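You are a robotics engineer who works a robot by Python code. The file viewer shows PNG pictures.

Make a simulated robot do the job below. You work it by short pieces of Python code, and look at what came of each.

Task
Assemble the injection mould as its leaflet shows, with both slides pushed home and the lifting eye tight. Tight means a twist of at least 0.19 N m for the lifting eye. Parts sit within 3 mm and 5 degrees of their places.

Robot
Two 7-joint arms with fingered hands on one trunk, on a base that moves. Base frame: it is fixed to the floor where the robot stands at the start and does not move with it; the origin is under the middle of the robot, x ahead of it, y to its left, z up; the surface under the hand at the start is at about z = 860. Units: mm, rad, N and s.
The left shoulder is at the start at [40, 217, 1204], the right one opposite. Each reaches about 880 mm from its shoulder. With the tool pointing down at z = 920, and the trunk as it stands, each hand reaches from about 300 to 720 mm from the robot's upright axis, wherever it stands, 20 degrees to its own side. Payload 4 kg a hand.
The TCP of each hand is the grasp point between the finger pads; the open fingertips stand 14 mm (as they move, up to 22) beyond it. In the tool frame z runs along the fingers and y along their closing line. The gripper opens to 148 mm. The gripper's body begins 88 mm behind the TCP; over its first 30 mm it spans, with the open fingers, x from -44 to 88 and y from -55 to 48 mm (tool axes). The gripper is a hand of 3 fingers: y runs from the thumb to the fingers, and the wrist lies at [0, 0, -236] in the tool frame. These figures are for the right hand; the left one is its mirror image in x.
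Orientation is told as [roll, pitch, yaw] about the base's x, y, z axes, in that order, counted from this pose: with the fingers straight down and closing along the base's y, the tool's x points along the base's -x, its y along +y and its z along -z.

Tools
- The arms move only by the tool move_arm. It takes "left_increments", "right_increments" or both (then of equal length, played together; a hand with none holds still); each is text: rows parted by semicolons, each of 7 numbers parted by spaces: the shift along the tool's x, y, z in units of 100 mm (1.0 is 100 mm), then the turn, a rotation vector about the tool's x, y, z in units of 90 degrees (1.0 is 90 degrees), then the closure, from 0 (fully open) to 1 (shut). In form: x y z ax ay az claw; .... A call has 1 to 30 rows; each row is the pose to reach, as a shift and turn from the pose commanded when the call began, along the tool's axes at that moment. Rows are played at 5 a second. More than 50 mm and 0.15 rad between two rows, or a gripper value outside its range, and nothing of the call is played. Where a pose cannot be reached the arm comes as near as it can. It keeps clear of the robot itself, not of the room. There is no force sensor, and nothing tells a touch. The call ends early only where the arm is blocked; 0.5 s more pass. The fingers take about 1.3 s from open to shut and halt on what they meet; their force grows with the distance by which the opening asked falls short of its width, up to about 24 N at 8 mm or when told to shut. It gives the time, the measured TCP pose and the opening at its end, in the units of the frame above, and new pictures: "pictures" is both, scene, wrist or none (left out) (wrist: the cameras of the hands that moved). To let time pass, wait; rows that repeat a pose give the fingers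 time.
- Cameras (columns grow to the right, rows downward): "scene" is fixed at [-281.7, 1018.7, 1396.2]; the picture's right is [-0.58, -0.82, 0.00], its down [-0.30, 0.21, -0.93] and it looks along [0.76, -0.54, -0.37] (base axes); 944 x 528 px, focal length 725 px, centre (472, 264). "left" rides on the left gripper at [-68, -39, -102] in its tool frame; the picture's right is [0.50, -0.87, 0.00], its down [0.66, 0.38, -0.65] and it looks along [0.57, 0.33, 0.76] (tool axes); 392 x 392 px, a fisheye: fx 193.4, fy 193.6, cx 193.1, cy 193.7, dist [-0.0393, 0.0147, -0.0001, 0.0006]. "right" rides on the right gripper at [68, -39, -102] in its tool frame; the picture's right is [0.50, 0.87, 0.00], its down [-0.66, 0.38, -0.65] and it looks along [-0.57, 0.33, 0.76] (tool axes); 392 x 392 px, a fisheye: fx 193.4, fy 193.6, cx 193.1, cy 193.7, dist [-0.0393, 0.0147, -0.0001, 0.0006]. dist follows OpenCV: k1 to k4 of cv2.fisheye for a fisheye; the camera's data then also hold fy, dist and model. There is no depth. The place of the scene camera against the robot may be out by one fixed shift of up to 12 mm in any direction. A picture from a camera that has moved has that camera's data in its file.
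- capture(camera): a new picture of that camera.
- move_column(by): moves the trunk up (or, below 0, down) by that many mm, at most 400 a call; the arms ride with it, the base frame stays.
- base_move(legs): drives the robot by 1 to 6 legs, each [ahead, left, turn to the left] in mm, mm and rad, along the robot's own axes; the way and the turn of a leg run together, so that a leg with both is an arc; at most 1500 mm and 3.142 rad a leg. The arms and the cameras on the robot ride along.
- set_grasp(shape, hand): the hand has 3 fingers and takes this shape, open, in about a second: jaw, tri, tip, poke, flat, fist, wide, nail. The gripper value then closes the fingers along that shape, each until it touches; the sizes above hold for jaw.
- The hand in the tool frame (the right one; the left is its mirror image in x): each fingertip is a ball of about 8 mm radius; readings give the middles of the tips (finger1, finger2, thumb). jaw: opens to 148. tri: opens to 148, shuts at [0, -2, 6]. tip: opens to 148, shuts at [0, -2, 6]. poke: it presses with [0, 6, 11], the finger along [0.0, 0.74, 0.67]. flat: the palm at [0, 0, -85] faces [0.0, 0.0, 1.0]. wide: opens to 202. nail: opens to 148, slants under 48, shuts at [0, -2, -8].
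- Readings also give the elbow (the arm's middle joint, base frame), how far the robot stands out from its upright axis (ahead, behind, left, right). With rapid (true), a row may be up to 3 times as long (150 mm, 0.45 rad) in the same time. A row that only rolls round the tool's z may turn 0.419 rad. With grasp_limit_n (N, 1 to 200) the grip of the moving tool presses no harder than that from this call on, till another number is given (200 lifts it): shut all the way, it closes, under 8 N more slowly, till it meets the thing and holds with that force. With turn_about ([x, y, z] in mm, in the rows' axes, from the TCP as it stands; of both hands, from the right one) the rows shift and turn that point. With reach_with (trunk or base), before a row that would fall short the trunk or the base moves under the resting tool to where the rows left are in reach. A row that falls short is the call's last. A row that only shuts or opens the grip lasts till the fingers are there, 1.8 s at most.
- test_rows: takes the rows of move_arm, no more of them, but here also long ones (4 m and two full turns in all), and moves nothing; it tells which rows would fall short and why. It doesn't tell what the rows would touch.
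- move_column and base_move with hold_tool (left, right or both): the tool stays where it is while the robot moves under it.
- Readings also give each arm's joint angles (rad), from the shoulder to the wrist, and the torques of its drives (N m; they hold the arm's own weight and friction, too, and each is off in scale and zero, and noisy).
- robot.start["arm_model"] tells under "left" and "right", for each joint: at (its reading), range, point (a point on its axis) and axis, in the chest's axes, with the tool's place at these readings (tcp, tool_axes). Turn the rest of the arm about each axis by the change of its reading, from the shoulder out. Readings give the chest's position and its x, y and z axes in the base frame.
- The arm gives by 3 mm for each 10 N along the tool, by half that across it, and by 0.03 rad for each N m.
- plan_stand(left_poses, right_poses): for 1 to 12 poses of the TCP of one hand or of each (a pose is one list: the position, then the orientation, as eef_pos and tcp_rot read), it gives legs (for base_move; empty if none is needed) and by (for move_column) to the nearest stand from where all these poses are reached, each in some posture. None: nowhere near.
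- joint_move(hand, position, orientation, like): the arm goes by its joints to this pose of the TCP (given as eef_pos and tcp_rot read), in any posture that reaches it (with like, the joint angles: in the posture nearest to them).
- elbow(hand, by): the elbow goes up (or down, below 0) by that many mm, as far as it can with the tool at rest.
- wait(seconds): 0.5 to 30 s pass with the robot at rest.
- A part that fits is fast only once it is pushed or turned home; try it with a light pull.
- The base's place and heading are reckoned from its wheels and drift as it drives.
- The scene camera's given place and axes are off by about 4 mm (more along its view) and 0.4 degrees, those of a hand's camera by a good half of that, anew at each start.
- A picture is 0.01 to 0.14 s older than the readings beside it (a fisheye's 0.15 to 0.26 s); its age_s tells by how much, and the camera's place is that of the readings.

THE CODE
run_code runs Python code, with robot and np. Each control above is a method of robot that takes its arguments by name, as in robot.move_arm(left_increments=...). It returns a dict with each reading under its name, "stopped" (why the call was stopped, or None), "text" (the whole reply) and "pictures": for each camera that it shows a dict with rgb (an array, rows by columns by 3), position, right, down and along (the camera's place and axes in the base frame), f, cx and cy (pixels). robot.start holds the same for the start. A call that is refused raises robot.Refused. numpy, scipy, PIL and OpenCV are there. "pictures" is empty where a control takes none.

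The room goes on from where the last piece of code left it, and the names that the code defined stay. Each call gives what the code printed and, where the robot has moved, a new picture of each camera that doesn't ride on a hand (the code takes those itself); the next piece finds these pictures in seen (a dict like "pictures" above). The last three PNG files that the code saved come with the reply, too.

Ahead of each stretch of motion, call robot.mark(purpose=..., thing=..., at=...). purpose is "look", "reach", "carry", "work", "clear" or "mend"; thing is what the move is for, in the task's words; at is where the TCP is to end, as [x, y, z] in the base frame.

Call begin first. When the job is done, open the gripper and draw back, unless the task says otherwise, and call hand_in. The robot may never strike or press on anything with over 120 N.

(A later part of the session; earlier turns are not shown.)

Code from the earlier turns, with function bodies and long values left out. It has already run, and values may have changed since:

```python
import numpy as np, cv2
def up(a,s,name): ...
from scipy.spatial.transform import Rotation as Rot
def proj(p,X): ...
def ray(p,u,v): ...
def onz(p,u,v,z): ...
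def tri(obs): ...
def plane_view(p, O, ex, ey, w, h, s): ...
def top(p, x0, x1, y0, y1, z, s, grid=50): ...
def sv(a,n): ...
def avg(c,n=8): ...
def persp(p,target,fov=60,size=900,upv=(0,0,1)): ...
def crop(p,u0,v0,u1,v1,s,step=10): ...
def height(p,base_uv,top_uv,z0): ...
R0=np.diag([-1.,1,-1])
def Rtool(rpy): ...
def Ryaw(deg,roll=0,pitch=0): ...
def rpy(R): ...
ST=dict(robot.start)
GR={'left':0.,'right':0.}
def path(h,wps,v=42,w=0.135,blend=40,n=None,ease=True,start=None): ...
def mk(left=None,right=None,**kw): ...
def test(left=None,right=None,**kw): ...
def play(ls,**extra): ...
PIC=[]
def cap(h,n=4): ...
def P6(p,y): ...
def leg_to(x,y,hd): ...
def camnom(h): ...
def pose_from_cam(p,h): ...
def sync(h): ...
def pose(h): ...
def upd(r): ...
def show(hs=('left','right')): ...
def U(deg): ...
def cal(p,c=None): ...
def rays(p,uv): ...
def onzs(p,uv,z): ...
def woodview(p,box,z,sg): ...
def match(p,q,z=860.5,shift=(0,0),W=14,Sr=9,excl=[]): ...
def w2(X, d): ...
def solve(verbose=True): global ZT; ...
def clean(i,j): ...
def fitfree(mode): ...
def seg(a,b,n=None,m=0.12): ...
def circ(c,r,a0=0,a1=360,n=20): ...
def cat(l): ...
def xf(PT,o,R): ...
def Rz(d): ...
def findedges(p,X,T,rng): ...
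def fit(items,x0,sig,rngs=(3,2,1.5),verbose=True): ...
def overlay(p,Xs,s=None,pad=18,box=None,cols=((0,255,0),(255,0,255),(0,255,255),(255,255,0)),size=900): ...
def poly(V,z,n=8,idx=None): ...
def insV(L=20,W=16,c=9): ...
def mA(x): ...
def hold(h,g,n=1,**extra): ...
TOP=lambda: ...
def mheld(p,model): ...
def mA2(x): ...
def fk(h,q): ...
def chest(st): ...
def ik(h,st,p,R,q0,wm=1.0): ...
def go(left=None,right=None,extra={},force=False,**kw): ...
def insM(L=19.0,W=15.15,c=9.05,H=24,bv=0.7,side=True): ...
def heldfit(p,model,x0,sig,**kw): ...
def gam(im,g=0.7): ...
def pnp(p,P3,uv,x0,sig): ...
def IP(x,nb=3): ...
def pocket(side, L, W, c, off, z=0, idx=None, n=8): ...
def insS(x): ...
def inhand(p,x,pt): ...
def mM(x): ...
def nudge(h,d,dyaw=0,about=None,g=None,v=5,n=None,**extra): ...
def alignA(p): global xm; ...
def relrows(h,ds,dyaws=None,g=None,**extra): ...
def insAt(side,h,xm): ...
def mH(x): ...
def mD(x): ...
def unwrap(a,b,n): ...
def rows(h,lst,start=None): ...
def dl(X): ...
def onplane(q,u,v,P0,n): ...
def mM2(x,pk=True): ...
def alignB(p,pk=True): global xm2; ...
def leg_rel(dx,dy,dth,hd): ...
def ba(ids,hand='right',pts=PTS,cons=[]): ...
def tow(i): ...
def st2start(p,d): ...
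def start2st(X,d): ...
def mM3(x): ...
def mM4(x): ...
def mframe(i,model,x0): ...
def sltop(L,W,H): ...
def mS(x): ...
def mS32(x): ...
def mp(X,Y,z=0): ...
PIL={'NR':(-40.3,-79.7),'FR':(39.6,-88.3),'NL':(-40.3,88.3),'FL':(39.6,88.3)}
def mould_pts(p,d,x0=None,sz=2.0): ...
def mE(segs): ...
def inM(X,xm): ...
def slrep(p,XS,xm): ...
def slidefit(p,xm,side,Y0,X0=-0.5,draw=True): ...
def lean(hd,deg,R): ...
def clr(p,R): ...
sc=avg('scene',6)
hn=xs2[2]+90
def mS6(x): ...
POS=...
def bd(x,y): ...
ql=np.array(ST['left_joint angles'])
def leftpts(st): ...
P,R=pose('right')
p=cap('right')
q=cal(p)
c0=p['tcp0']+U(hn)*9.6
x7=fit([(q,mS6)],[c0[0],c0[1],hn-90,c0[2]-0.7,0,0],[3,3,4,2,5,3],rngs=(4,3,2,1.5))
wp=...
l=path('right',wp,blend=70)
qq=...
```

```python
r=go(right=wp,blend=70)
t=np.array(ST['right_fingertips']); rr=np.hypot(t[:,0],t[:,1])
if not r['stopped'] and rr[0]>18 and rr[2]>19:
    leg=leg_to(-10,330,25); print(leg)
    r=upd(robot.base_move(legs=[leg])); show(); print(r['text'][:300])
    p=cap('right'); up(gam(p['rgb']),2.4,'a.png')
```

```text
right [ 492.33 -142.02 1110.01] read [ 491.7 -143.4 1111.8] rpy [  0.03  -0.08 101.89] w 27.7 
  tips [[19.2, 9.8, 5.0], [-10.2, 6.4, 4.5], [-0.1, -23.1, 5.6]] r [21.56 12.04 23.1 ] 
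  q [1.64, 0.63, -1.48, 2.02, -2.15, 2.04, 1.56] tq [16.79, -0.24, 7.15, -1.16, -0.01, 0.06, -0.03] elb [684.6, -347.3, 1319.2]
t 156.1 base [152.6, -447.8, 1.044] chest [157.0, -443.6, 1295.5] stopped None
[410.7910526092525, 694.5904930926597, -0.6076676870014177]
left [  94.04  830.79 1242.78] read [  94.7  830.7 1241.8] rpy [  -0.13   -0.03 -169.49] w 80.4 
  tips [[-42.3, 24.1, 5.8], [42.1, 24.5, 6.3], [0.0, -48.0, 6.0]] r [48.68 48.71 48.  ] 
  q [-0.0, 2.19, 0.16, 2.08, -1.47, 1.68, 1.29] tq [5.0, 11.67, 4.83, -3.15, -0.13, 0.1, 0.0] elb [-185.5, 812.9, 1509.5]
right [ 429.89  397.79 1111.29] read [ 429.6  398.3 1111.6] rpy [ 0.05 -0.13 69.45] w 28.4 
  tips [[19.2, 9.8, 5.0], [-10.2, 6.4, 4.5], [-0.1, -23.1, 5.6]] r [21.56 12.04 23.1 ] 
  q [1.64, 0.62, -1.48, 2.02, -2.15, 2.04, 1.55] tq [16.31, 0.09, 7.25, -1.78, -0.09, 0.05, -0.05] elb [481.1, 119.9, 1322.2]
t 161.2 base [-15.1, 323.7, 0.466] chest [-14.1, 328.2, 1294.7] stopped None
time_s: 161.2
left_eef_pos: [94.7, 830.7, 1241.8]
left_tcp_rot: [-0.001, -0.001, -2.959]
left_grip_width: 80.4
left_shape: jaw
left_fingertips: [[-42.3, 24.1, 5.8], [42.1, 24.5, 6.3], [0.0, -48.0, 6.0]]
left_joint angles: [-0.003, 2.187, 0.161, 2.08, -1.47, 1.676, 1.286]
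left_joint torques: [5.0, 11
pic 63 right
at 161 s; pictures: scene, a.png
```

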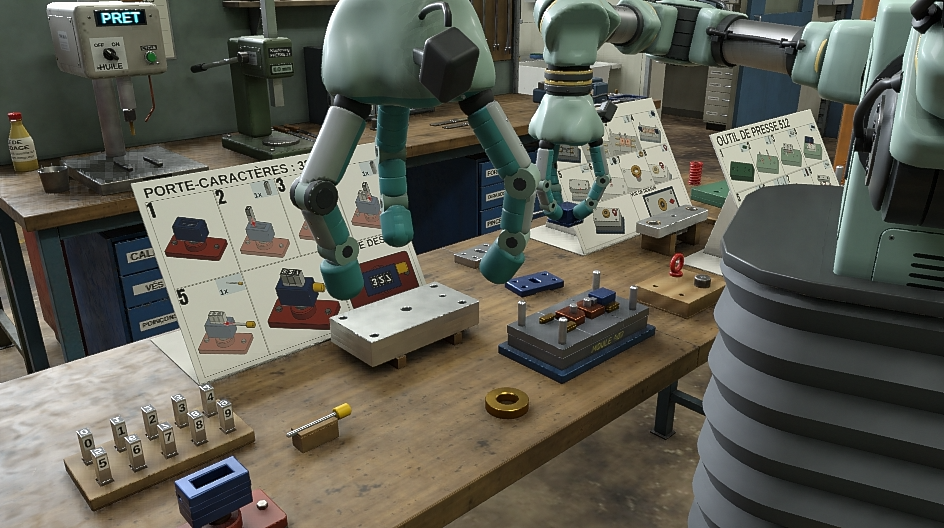

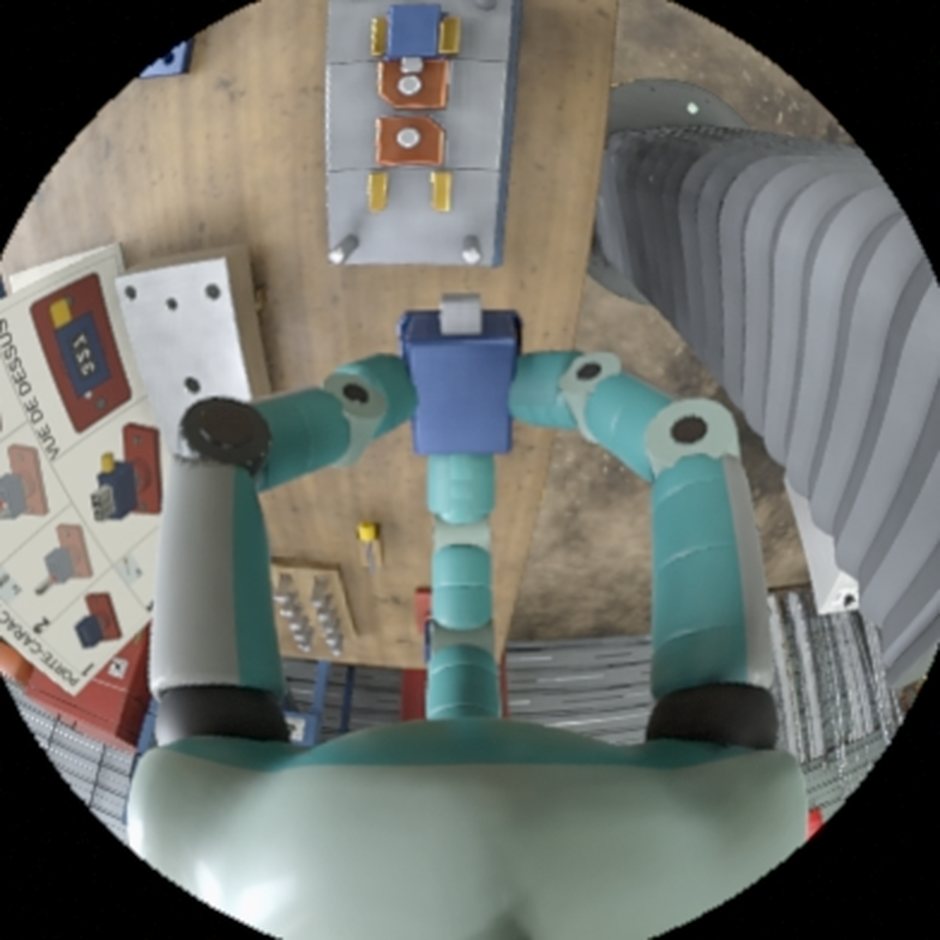

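```python
p=PIC[63]; q=cal(p)
print(PIL)
xm=mould_pts(p,[((39.6,88.3,37),(337/2.4,255/2.4)),((-40.3,88.3,37),(472/2.4,254/2.4)),((0,17.4,23),(408/2.4,137/2.4)),((0,-17.4,23),(409/2.4,85/2.4))],x0=[455,300,7,907.5],sz=0.5)
PW,PL,sm=54.1,104.1,36.55
mL=mE([((PW,-80),(PW,80)),((-PW,-80),(-PW,80)),((-PW,sm),(-27,sm)),((PW,sm),(27,sm)),((-PW,-sm),(-27,-sm)),((PW,-sm),(27,-sm)),((-30,PL),(30,PL))])
xm=fit([(q,mL)],xm,[3,3,2,0.7],rngs=(3,2,1.5))
pil=np.array([[-40.3,-79.7,37],[39.6,-88.3,37],[-40.3,88.3,37],[39.6,88.3,37]])
toW=lambda X,xm:np.asarray(X,float)@Rz(xm[2]).T+[xm[0],xm[1],xm[3]]
sv(gam(overlay(q,[mL(xm)[0],toW(pil,xm)],size=1000)),'a.png')
sv(gam(top(q,520,740,380,660,918,3.5,20)),'b.png')
```

```text
{'NR': (-40.3, -79.7), 'FR': (39.6, -88.3), 'NL': (-40.3, 88.3), 'FL': (39.6, 88.3)}
mould [474.86 308.11   6.82 907.43] res [ 0.3 -0.1 -0.   0.4 -0.3  0.3  0.  -0.6]
fit [474.58 308.22   7.49 909.58] n 70 med|r| px 0.34
at 161 s; pictures: a.png, b.png
```

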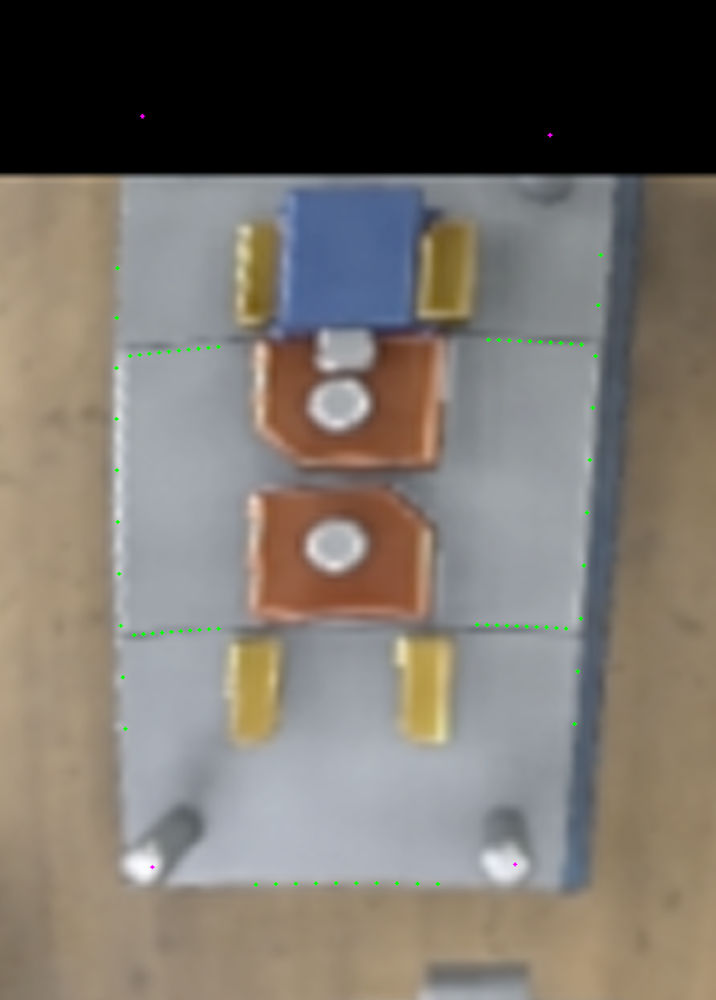

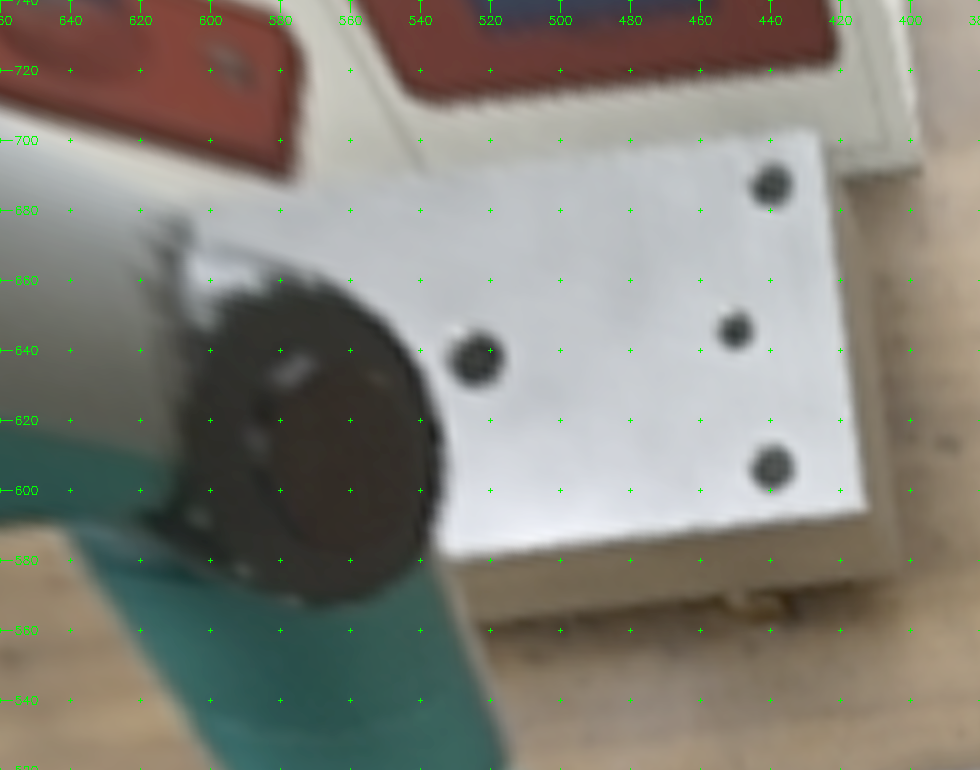

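```python
xm=np.array([474.7,308.2,7.05,907.5])
def slin(p,x0=(0,10.5,0,-1.2,-3,0)):
    q=cal(p); Rh=p['R0']@R0@Rz(120)   # frame: +Y = nose
    def m(x):
        R=Rh@Rz(x[2])@Rot.from_rotvec(np.radians([x[4],x[5],0])).as_matrix()
        X,T=mS6([0,0,0,0,0,0]); return X@R.T+p['tcp0']+Rh@np.array([x[0],x[1],x[3]]),T@R.T
    x=fit([(q,m)],x0,[2,3,3,2,5,3],rngs=(4,3,2,1.5))
    R=Rh@Rz(x[2])@Rot.from_rotvec(np.radians([x[4],x[5],0])).as_matrix(); o=p['tcp0']+Rh@np.array([x[0],x[1],x[3]])
    return x,o,R,m(x)[0]
for i in (61,62,63):
    x,o,Rs,X=slin(PIC[i])
sv(gam(overlay(cal(PIC[63]),[X],size=800,pad=20)),'a.png')
print(inM(o,xm),inM(p['tcp0'],xm),np.degrees(Rot.from_matrix(Rs).as_euler('xyz')))
```

```text
fit [-0.3   9.57  0.63 -0.71 -1.2  -0.45] n 30 med|r| px 0.07
fit [ 1.31 10.14  0.48 -1.3  -3.14  0.59] n 30 med|r| px 0.14
fit [-0.42 10.72  0.4  -0.65 -1.92  0.63] n 30 med|r| px 0.14
[-32.61  83.72 203.11] [-33.48  94.41 203.79] [  -2.06    0.65 -170.16]
at 161 s; pictures: a.png
```

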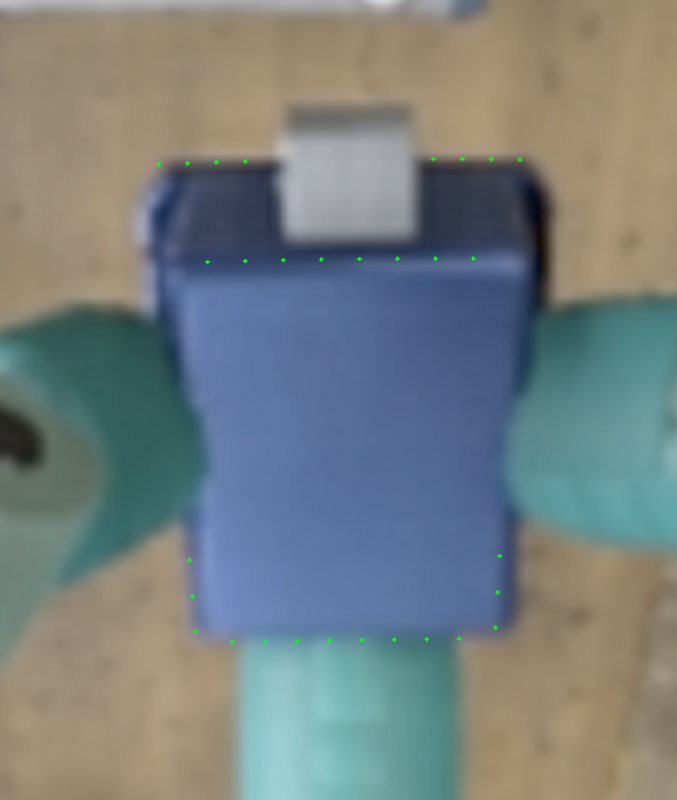

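```python
Rm=Ryaw(xm[2]+60-0.4)
tg=toW([-0.5-0.4,95.2,46],xm)
robot.mark(purpose='carry',thing='second slide',at=toW([-0.9,95,23],xm).tolist())
go(right=[(tg+[0,0,45],Rm,1.0),(tg,Rm,1.0,20)])
p=cap('right'); q=cal(p)
x,o,Rs,X=slin(p,x)
up(gam(p['rgb']),2.4,'a.png')
sv(gam(overlay(q,[mL(xm)[0],toW(pil,xm),X],box=(90,0,300,210),size=1000)),'b.png')
```

```text
right [462.51 402.54 951.58] read [461.6 401.8 953.9] rpy [ 0.06 -0.2  66.73] w 28.4 
  tips [[19.2, 9.8, 5.0], [-11.8, 5.5, 5.6], [-0.1, -23.1, 5.6]] r [21.56 13.02 23.1 ] 
  q [1.34, 0.62, -1.59, 1.87, -2.36, 1.78, 1.58] tq [16.34, 1.43, 7.26, 0.19, -0.19, 0.0, 0.03] elb [472.6, 120.7, 1222.8]
t 163.1 base [-15.1, 323.7, 0.466] chest [-13.8, 328.6, 1294.7] stopped None
pic 64 right
fit [-0.63 10.77  0.59 -0.61 -1.71  0.73] n 29 med|r| px 0.12
at 163 s; pictures: scene, a.png, b.png
```

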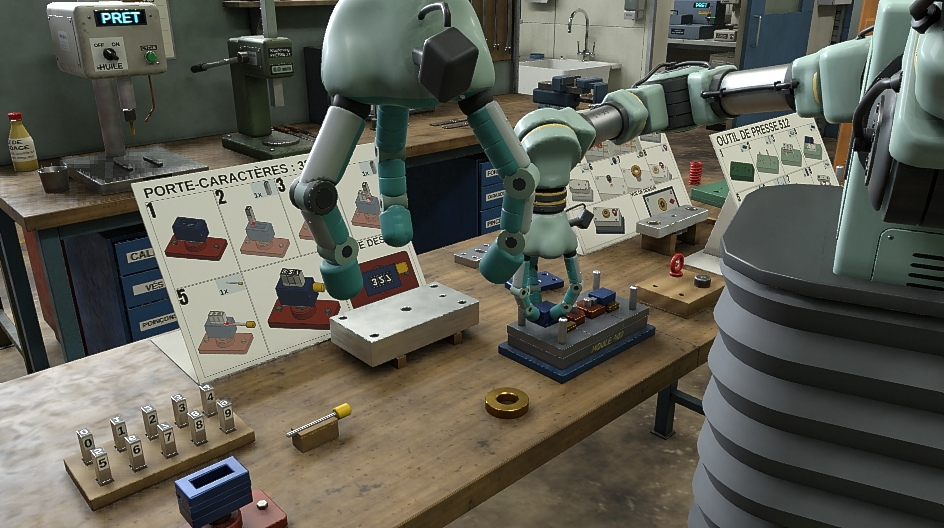

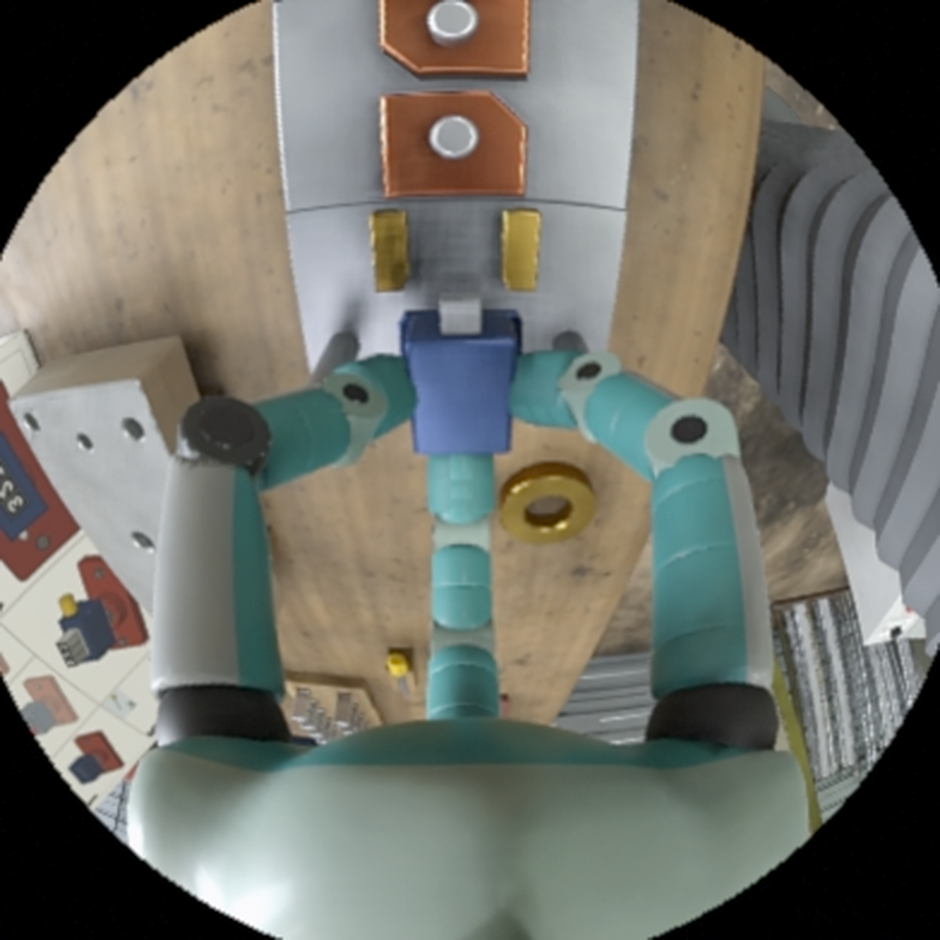

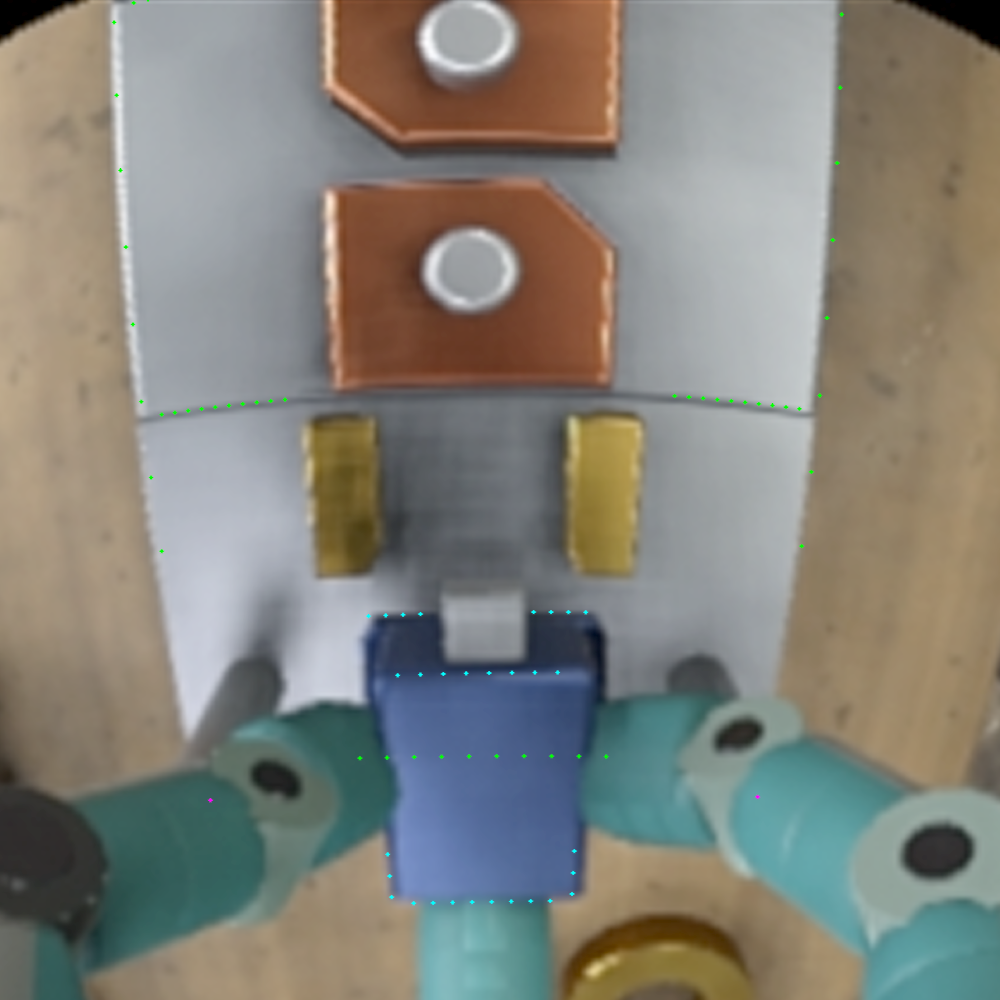

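```python
mL2=mE([((PW,-25),(PW,75)),((-PW,-25),(-PW,75)),((-PW,sm),(-27,sm)),((PW,sm),(27,sm)),((-14,sm),(14,sm))])
xm2=fit([(q,mL2)],xm,[3,3,2,0.7],rngs=(3,2,1.5))
def mG(x):  # gib tops in mould frame: x=[X0,inner,outer,Y0,Y1]
    l=[]
    for s in(1,-1):
        l+=[seg([x[0]+s*x[1],x[3]+3,9],[x[0]+s*x[1],x[4]-5,9],6),seg([x[0]+s*x[2],x[3]+3,9],[x[0]+s*x[2],x[4]-3,9],6),seg([x[0]+s*(x[1]+2),x[4],9],[x[0]+s*(x[2]-1),x[4],9],4),seg([x[0]+s*(x[1]+1),x[3],9],[x[0]+s*(x[2]-1),x[3],9],4)]
    return xf(cat(l),[xm2[0],xm2[1],xm2[3]],Rz(xm2[2]))
xg=fit([(q,mG)],[-0.5,14,25,40,65],[2,1,1,1,1])
print('slide top',inM(o,xm2),'base',inM(o+Rs@[0,0,-22.3],xm2),'front base',inM(o+Rs@[0,17.9,-22.3],xm2),'tcp',inM(p['tcp0'],xm2),'yaw',np.degrees(Rot.from_matrix(Rs).as_euler('xyz'))[2]+180-xm2[2])
sv(gam(overlay(q,[mL2(xm2)[0],mG(xg)[0],X],box=(100,50,290,200),size=1100)),'b.png')
```

```text
fit [475.64 308.15   6.86 907.47] n 50 med|r| px 0.13
fit [-0.25 14.11 24.55 39.68 65.48] n 38 med|r| px 0.19
slide top [-1.16 84.51 43.46] base [-0.86 85.25 21.17] front base [-0.72 67.36 20.58] tcp [-1.77 95.28 44.11] yaw 0.4491183219055488
at 163 s; pictures: b.png
```

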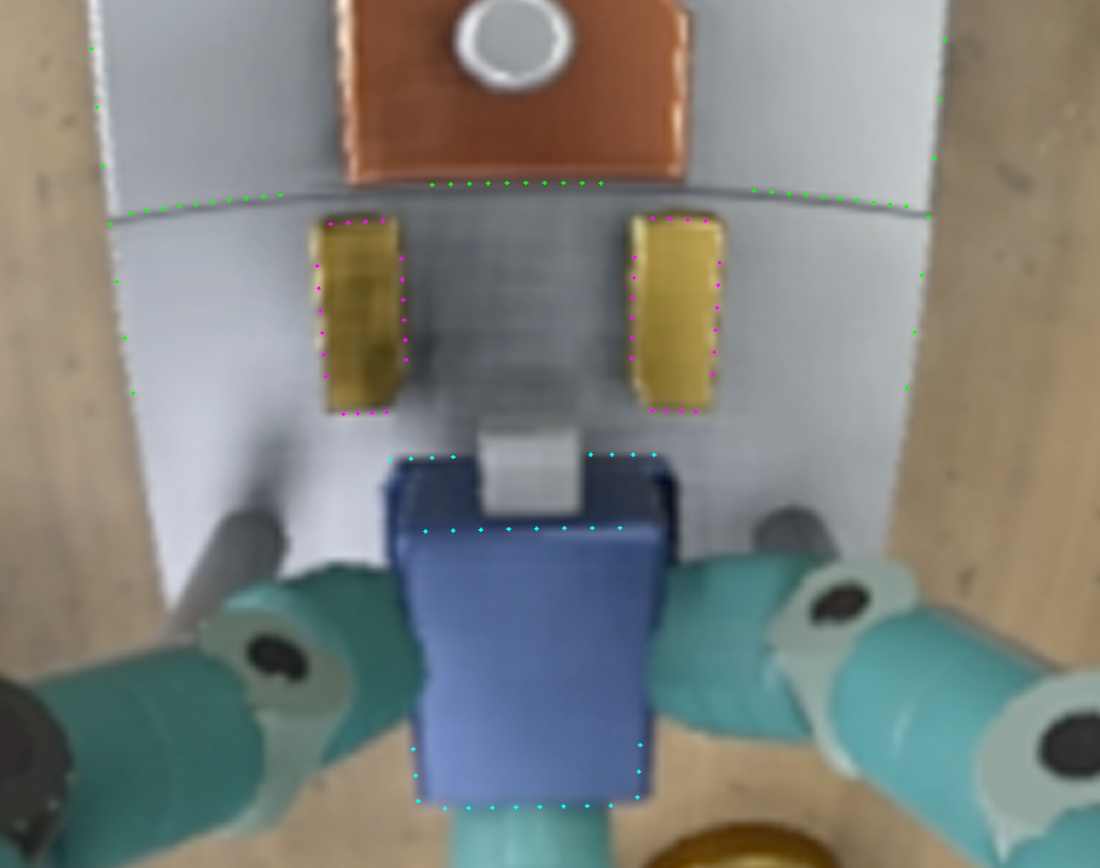

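```python
xm=xm2.copy()
d=Rz(xm[2])@np.array([0.6,-0.6,0])
relrows('right',[d*0.6+[0,0,-6],d+[0,0,-13],d+[0,0,-18],d+[0,0,-20.8]],[-0.2,-0.4,-0.4,-0.4])
p=cap('right'); q=cal(p)
x,o,Rs,X=slin(p,x)
mL3=mE([((PW,-10),(PW,65)),((-PW,-10),(-PW,65)),((-PW,sm),(-27,sm)),((PW,sm),(27,sm))])
xm2=fit([(q,mL3)],xm,[3,3,2,0.7],rngs=(3,2,1.5))
print('slide top',inM(o,xm2),'base',inM(o+Rs@[0,0,-22.3],xm2),'front base',inM(o+Rs@[0,17.9,-22.3],xm2),'tcp',inM(p['tcp0'],xm2),'yaw',np.degrees(Rot.from_matrix(Rs).as_euler('xyz'))[2]+180-xm2[2])
sv(gam(overlay(q,[mL3(xm2)[0],mG(xg)[0],X],box=(80,30,310,220),size=1000)),'b.png')
```

```text
right [465.5  402.99 931.76] read [463.6 400.9 934.2] rpy [ 0.19 -0.19 66.2 ] w 28.4 
  tips [[19.2, 9.8, 5.0], [-11.8, 5.5, 5.6], [-0.1, -23.1, 5.6]] r [21.56 13.02 23.1 ] 
  q [1.3, 0.61, -1.6, 1.84, -2.38, 1.75, 1.59] tq [15.92, 0.95, 6.87, 0.26, -0.2, 0.02, 0.04] elb [471.7, 119.6, 1212.4]
t 164.1 base [-15.1, 323.7, 0.466] chest [-13.8, 328.5, 1294.7] stopped None
moved [  2.99   0.45 -19.83]
pic 65 right
fit [-0.76 10.7   0.87 -0.85 -1.68  0.25] n 29 med|r| px 0.14
fit [476.62 309.58   6.85 906.56] n 40 med|r| px 0.11
slide top [ 0.74 83.36 24.3 ] base [ 0.8  84.11  2.01] front base [ 0.87 66.22  1.41] tcp [ 0.1  94.06 25.2 ] yaw 0.2087190237355916
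at 164 s; pictures: scene, b.png
```

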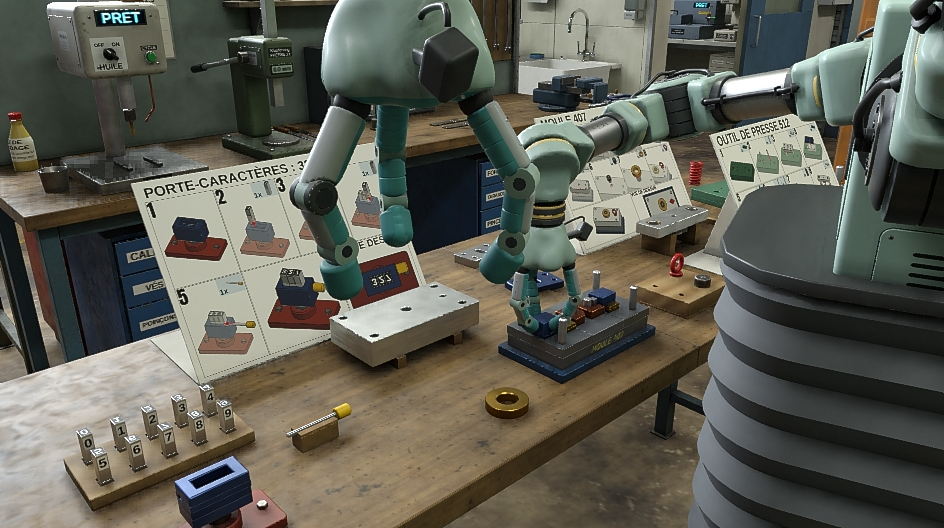

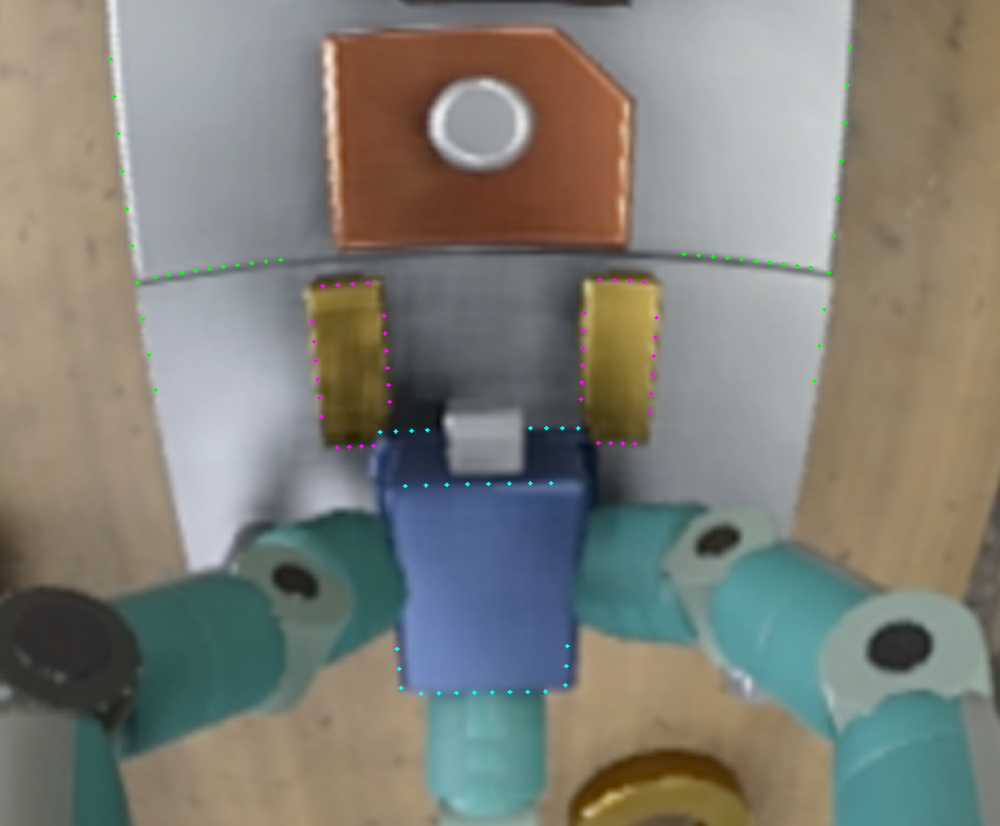

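```python
Mx=lambda v:Rz(xm[2])@np.array(v,float)
relrows('right',[Mx([-1.0,0,-1.2]),Mx([-1.3,0,-2.2]),Mx([-1.3,0,-2.2]),Mx([-1.3,-0.5,-2.2]),Mx([-1.3,-3,-2.2]),Mx([-1.3,-7,-3]),Mx([-1.3,-11,-4])],g=[1,1,0.72,0.62,0.55,0.5,0.5])
p=cap('right'); q=cal(p)
xm2=fit([(q,mL3)],xm,[3,3,2,0.7],rngs=(3,2,1.5))
xsl,X=slidefit(p,xm2,+1,83.5,0)
print('tcp',inM(p['tcp0'],xm2))
sv(gam(overlay(q,[mL3(xm2)[0],mG(xg)[0],X],box=(80,30,310,240),size=1000)),'b.png')
```

```text
right [462.24 389.69 927.29] read [463.6 391.1 927.3] rpy [ 0.22 -0.12 66.25] w 73.2 
  tips [[38.4, 22.8, 6.2], [-39.1, 24.1, 6.2], [0.5, -44.7, 5.2]] r [44.66 45.93 44.7 ] 
  q [1.28, 0.64, -1.6, 1.86, -2.39, 1.74, 1.59] tq [15.14, 1.97, 6.59, 0.76, -0.08, -0.02, -0.03] elb [466.8, 110.9, 1210.1]
t 167.2 base [-15.1, 323.7, 0.466] chest [-14.1, 328.3, 1294.7] stopped None
moved [ -3.25 -13.3   -4.47]
pic 66 right
fit [474.42 307.2    6.8  908.1 ] n 39 med|r| px 0.08
fit [-1.12 81.58 -0.17 22.34] n 31 med|r| px 0.09
tcp [-2.32 83.35 19.19]
at 167 s; pictures: scene, b.png
```

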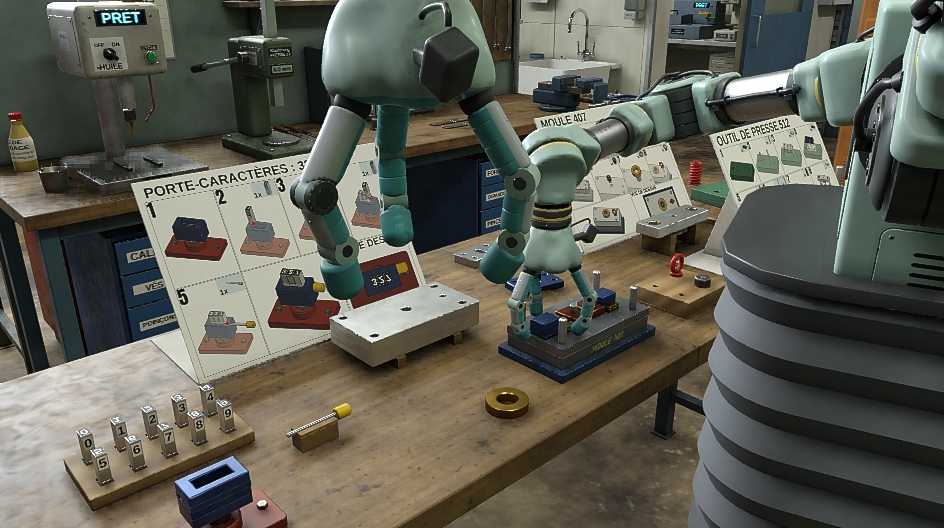

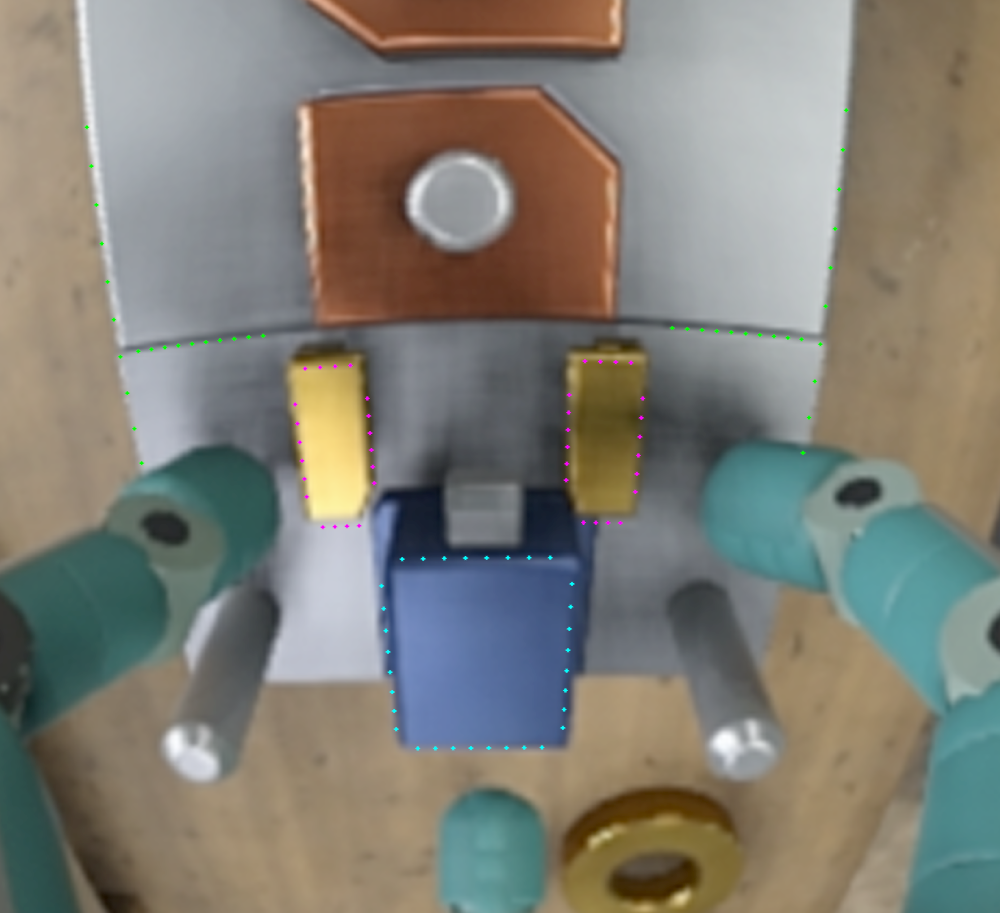

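```python
robot.mark(purpose='work',thing='second slide (push home)',at=toW([-0.5,29.5,20.5],xm).tolist())
Ys=[-7,-15,-21,-27,-33,-39,-45,-50,-53,-54.5]
relrows('right',[Mx([1.5,y,1.5]) for y in Ys],g=0.5)
p=cap('right'); q=cal(p)
mL4=mE([((PW,-45),(PW,0)),((-PW,-45),(-PW,0)),((-PW,-sm),(-27,-sm)),((PW,-sm),(27,-sm))])
xm2=fit([(q,mL4)],xm,[3,3,2,0.7],rngs=(3,2,1.5))
xsl,X=slidefit(p,xm2,+1,52.5,0)
print('tcp',inM(p['tcp0'],xm2))
sv(gam(overlay(q,[mL4(xm2)[0],mG(xg)[0],X],box=(80,0,310,240),size=1000)),'b.png')
```

```text
right [471.32 337.55 929.78] read [472.4 338.3 931.6] rpy [ 0.13 -0.08 66.27] w 74.2 
  tips [[38.4, 22.8, 6.2], [-41.1, 23.7, 6.3], [0.5, -44.7, 5.2]] r [44.66 47.44 44.7 ] 
  q [1.28, 0.78, -1.6, 1.95, -2.38, 1.71, 1.54] tq [14.81, 3.65, 6.08, 0.55, -0.01, 0.5, -0.05] elb [461.3, 59.4, 1215.4]
t 169.4 base [-15.1, 323.7, 0.466] chest [-14.1, 328.6, 1294.7] stopped None
moved [  9.08 -52.14   2.49]
pic 67 right
fit [475.56 305.72   6.9  909.42] n 40 med|r| px 0.06
fit [-0.29 51.84  1.35 23.97] n 32 med|r| px 0.26
tcp [-0.38 32.11 20.36]
at 169 s; pictures: scene, b.png
```

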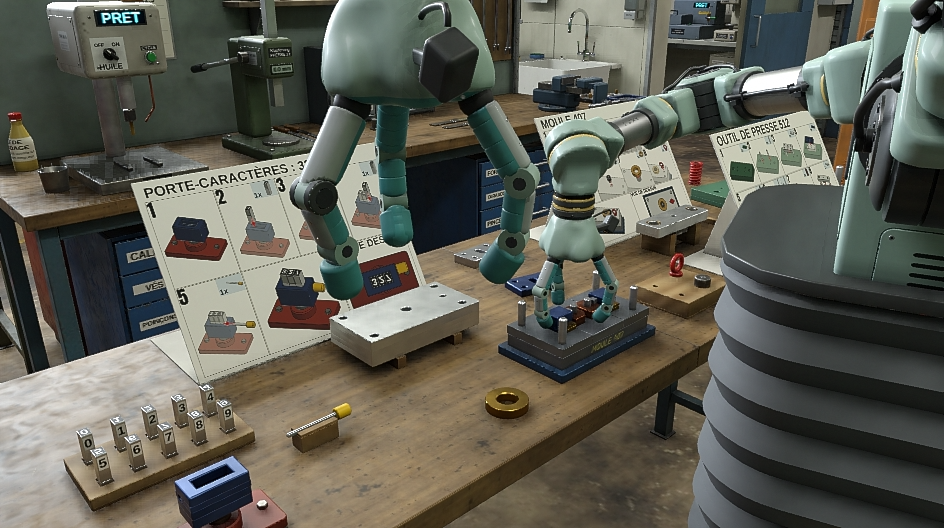

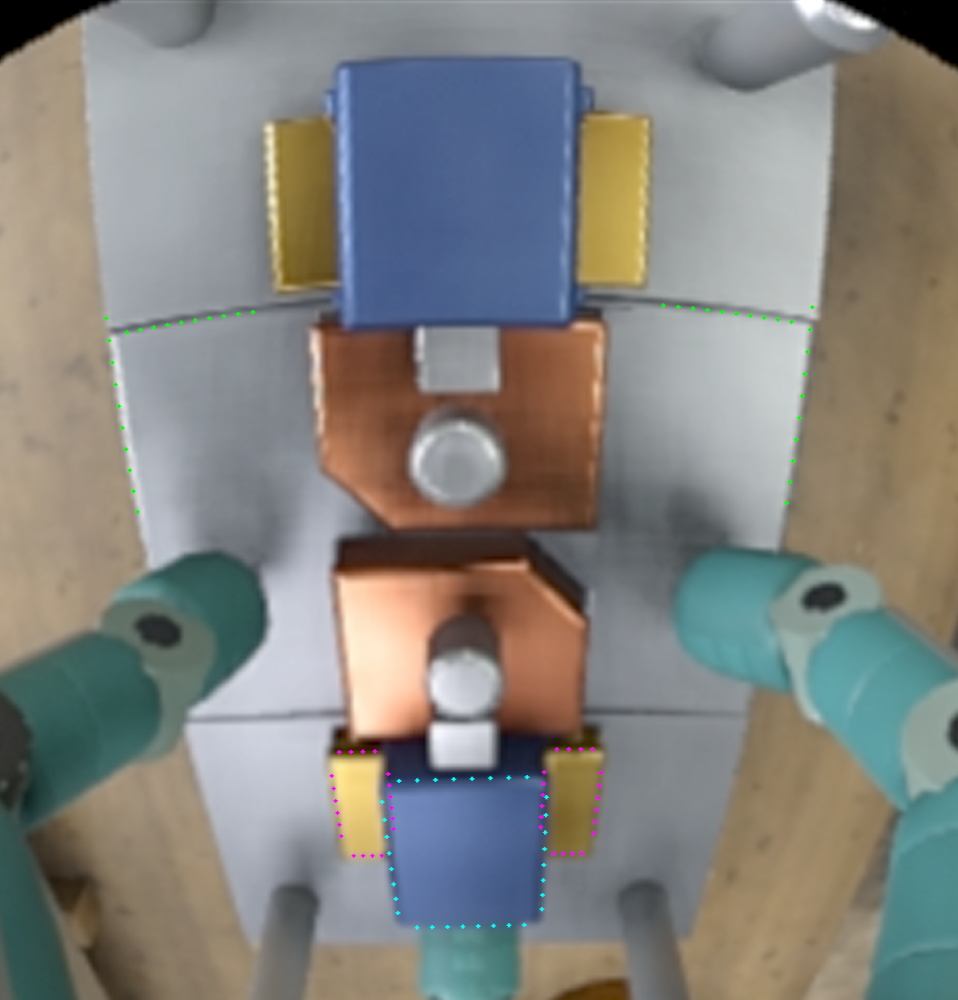

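```python
def lineY(q,xm,X0,X1,Y0,z,rng=3,dark=True):
    # locate dark seam by min intensity along Y
    Ys=np.arange(Y0-rng,Y0+rng,0.05); Xs=np.linspace(X0,X1,15); g=cv2.cvtColor(q['rgb'],cv2.COLOR_RGB2GRAY).astype(np.float32)
    v=[]
    for Y in Ys:
        uv=proj(q,toW(np.c_[Xs,np.full(15,Y),np.full(15,z)],xm)).astype(np.float32)
        v.append(cv2.remap(g,uv[:,0][None],uv[:,1][None],cv2.INTER_CUBIC).mean())
    return Ys[int(np.argmin(v))]
x0=np.array([475.5,307,6.9,908.5])
for xx in (xm2,x0):
    print([round(lineY(q,xx,a,b,Y,0),2) for a,b,Y in((30,50,sm),(-50,-30,sm),(30,50,-sm),(-50,-30,-sm))])
    for sd in(1,-1): print(slidefit(p,xx,sd,sd*52.3,0)[0])
sv(gam(crop(q,150,100,230,230,8,10)),'a.png')
```

```text
[np.float64(37.85), np.float64(37.9), np.float64(-37.15), np.float64(-37.15)]
fit [-0.29 51.84  1.34 23.98] n 32 med|r| px 0.26
[-0.29 51.84  1.34 23.98]
fit [ -0.23 -52.26  -0.43  22.41] n 32 med|r| px 0.09
[ -0.23 -52.26  -0.43  22.41]
[np.float64(37.15), np.float64(37.2), np.float64(-38.35), np.float64(-38.35)]
fit [ 0.17 51.6   1.08 23.74] n 32 med|r| px 0.28
[ 0.17 51.6   1.08 23.74]
fit [ -0.33 -53.54  -0.44  23.22] n 32 med|r| px 0.08
[ -0.33 -53.54  -0.44  23.22]
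at 169 s; pictures: a.png
```

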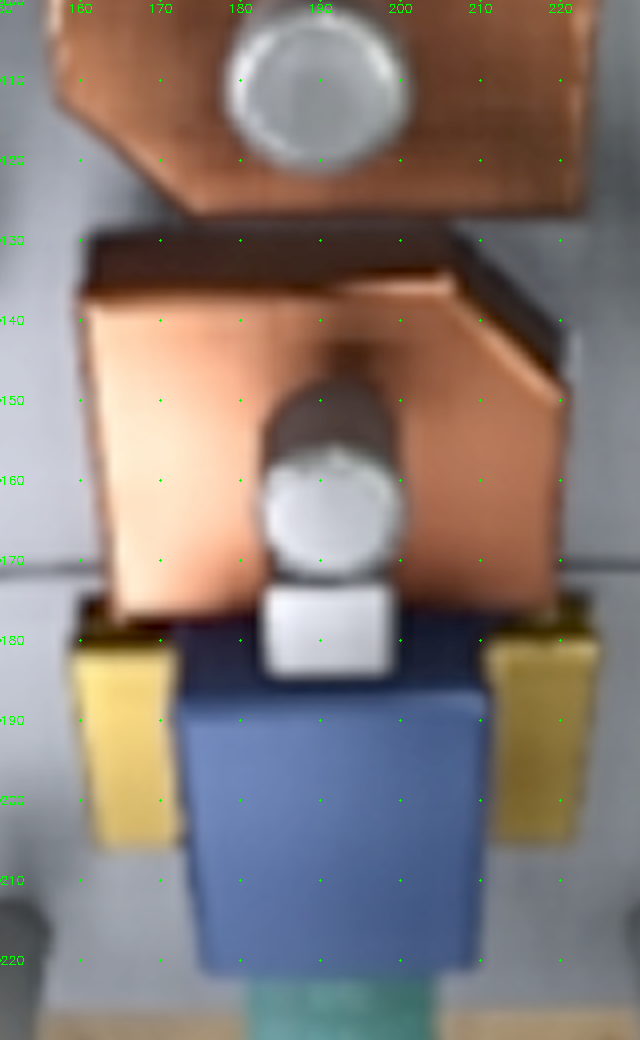

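```python
for nm,u,v,z in(('insert outer',177,176.6,11.7),('insert outer',205,176.2,11.7),('slide front',177,187,22.3),('slide front',205,186.3,22.3),('slide rear',190,221.7,22.3),('gib end',167,205.8,9),('gib front',165,181,9),('pin',191.5,164,23),('pin',189.7,110.7,23)):
    print(nm,inM(onz(q,u,v,xm2[3]+z),xm2))
# scene view
sc=avg('scene',8); sv(gam(crop(sc,495,255,665,385,6,10)),'a.png')
sv(gam(top(cal(PIC[64]),330,450,440,570,875,6,10)),'b.png')
```

```text
insert outer [10.09 34.5  11.7 ]
insert outer [-9.75 34.44 11.7 ]
slide front [ 9.51 35.39 22.3 ]
slide front [-9.2  35.07 22.3 ]
slide rear [ 1.54 70.93 22.3 ]
gib end [20.62 66.11  9.  ]
gib front [19.58 40.3   9.  ]
pin [-0.45 16.97 23.  ]
pin [  0.04 -16.72  23.  ]
at 169 s; pictures: a.png, b.png
```

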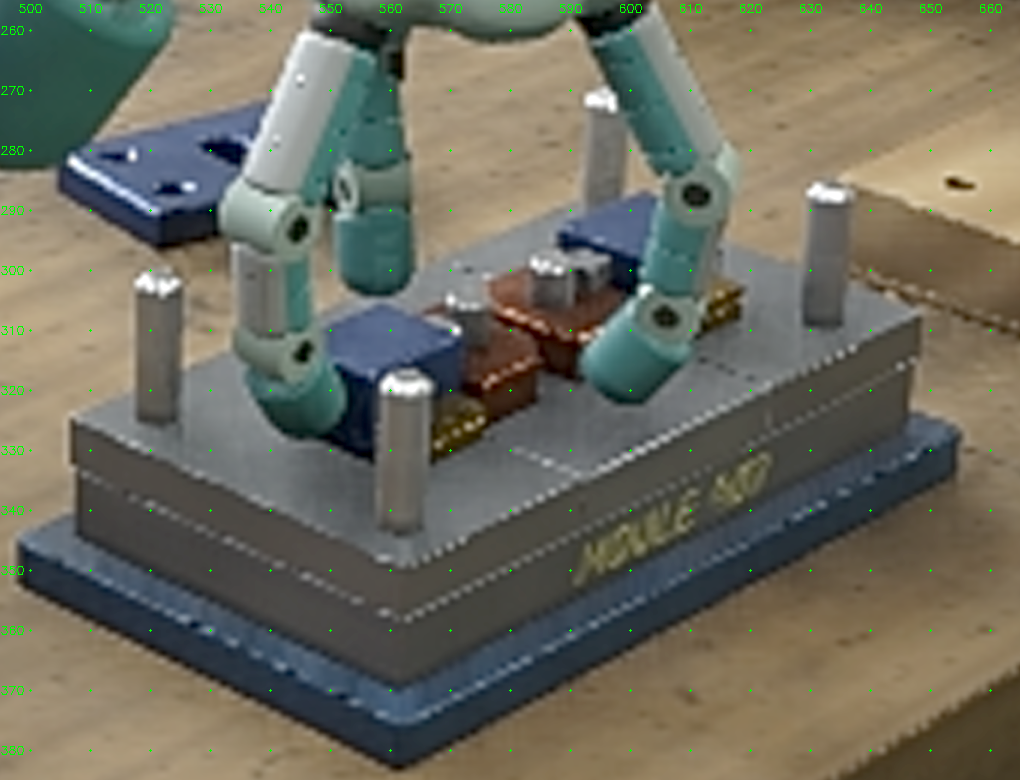

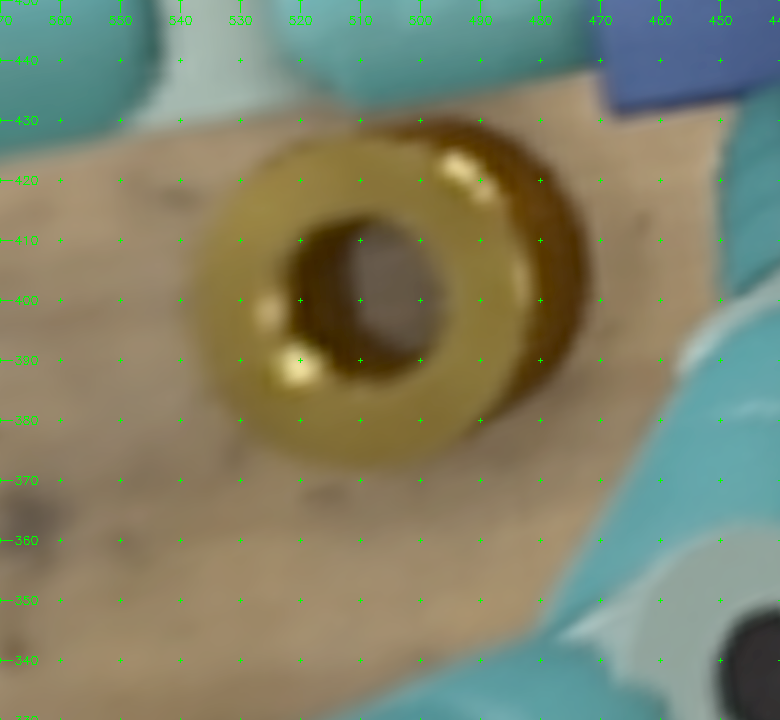

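```python
xm=np.array([475.4,307.6,6.87,907.8])
P,R=pose('right')
TP=np.array([638.3,524.0,918]); aT=6.0
hov=TP-20.7*U(aT)+[0,0,135]
robot.mark(purpose='clear',thing='second slide',at=(P+Mx([0,6,60])).tolist())
wp=[(P+Mx([0,5.5,3]),R,0.5,8),(P+Mx([0,8,60]),R,0.5,30),(hov,Ryaw(aT+90),0.2)]
ls=mk(right=wp,blend=25); print(len(ls['right']))
robot.mark(purpose='reach',thing='top plate',at=(TP-20.7*U(aT)+[0,0,-10]).tolist())
go(right=wp,blend=25)
r=upd(robot.set_grasp(shape='wide',hand='right')); GR['right']=0.0; show(['right'])
p=cap('right'); q=cal(p); up(gam(p['rgb']),2.4,'a.png')
sv(gam(top(q,550,780,390,660,918,3.5,20)),'b.png')
```

```text
10
right [ 617.85  518.16 1053.93] read [ 618.   517.9 1052.9] rpy [-0.07  0.27 95.71] w 118.4 
  tips [[57.6, 34.2, 6.7], [-57.6, 34.6, 6.0], [-0.5, -67.1, 6.0]] r [66.99 67.19 67.1 ] 
  q [1.6, 0.18, -1.68, 0.8, -2.06, 1.83, 0.41] tq [21.32, 0.68, 5.09, -1.16, -0.21, -0.04, 0.05] elb [454.6, 286.5, 1306.5]
t 171.9 base [-15.1, 323.7, 0.466] chest [-12.8, 329.3, 1295.2] stopped None
right [ 617.04  517.87 1052.81] read [ 617.8  517.7 1052.6] rpy [-0.2   0.22 95.73] w 202.0 
  tips [[95.4, 55.4, -12.3], [-95.4, 54.2, -11.5], [-0.1, -107.8, -13.0]] r [110.32 109.72 107.8 ] 
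  q [1.6, 0.18, -1.68, 0.81, -2.06, 1.83, 0.42] tq [20.9, 0.38, 4.99, -1.41, -0.14, 0.02, 0.0] elb [460.2, 281.8, 1302.6]
t 172.8 base [-15.1, 323.7, 0.466] chest [-12.7, 329.1, 1295.2] stopped None
pic 68 right
at 173 s; pictures: scene, a.png, b.png
```

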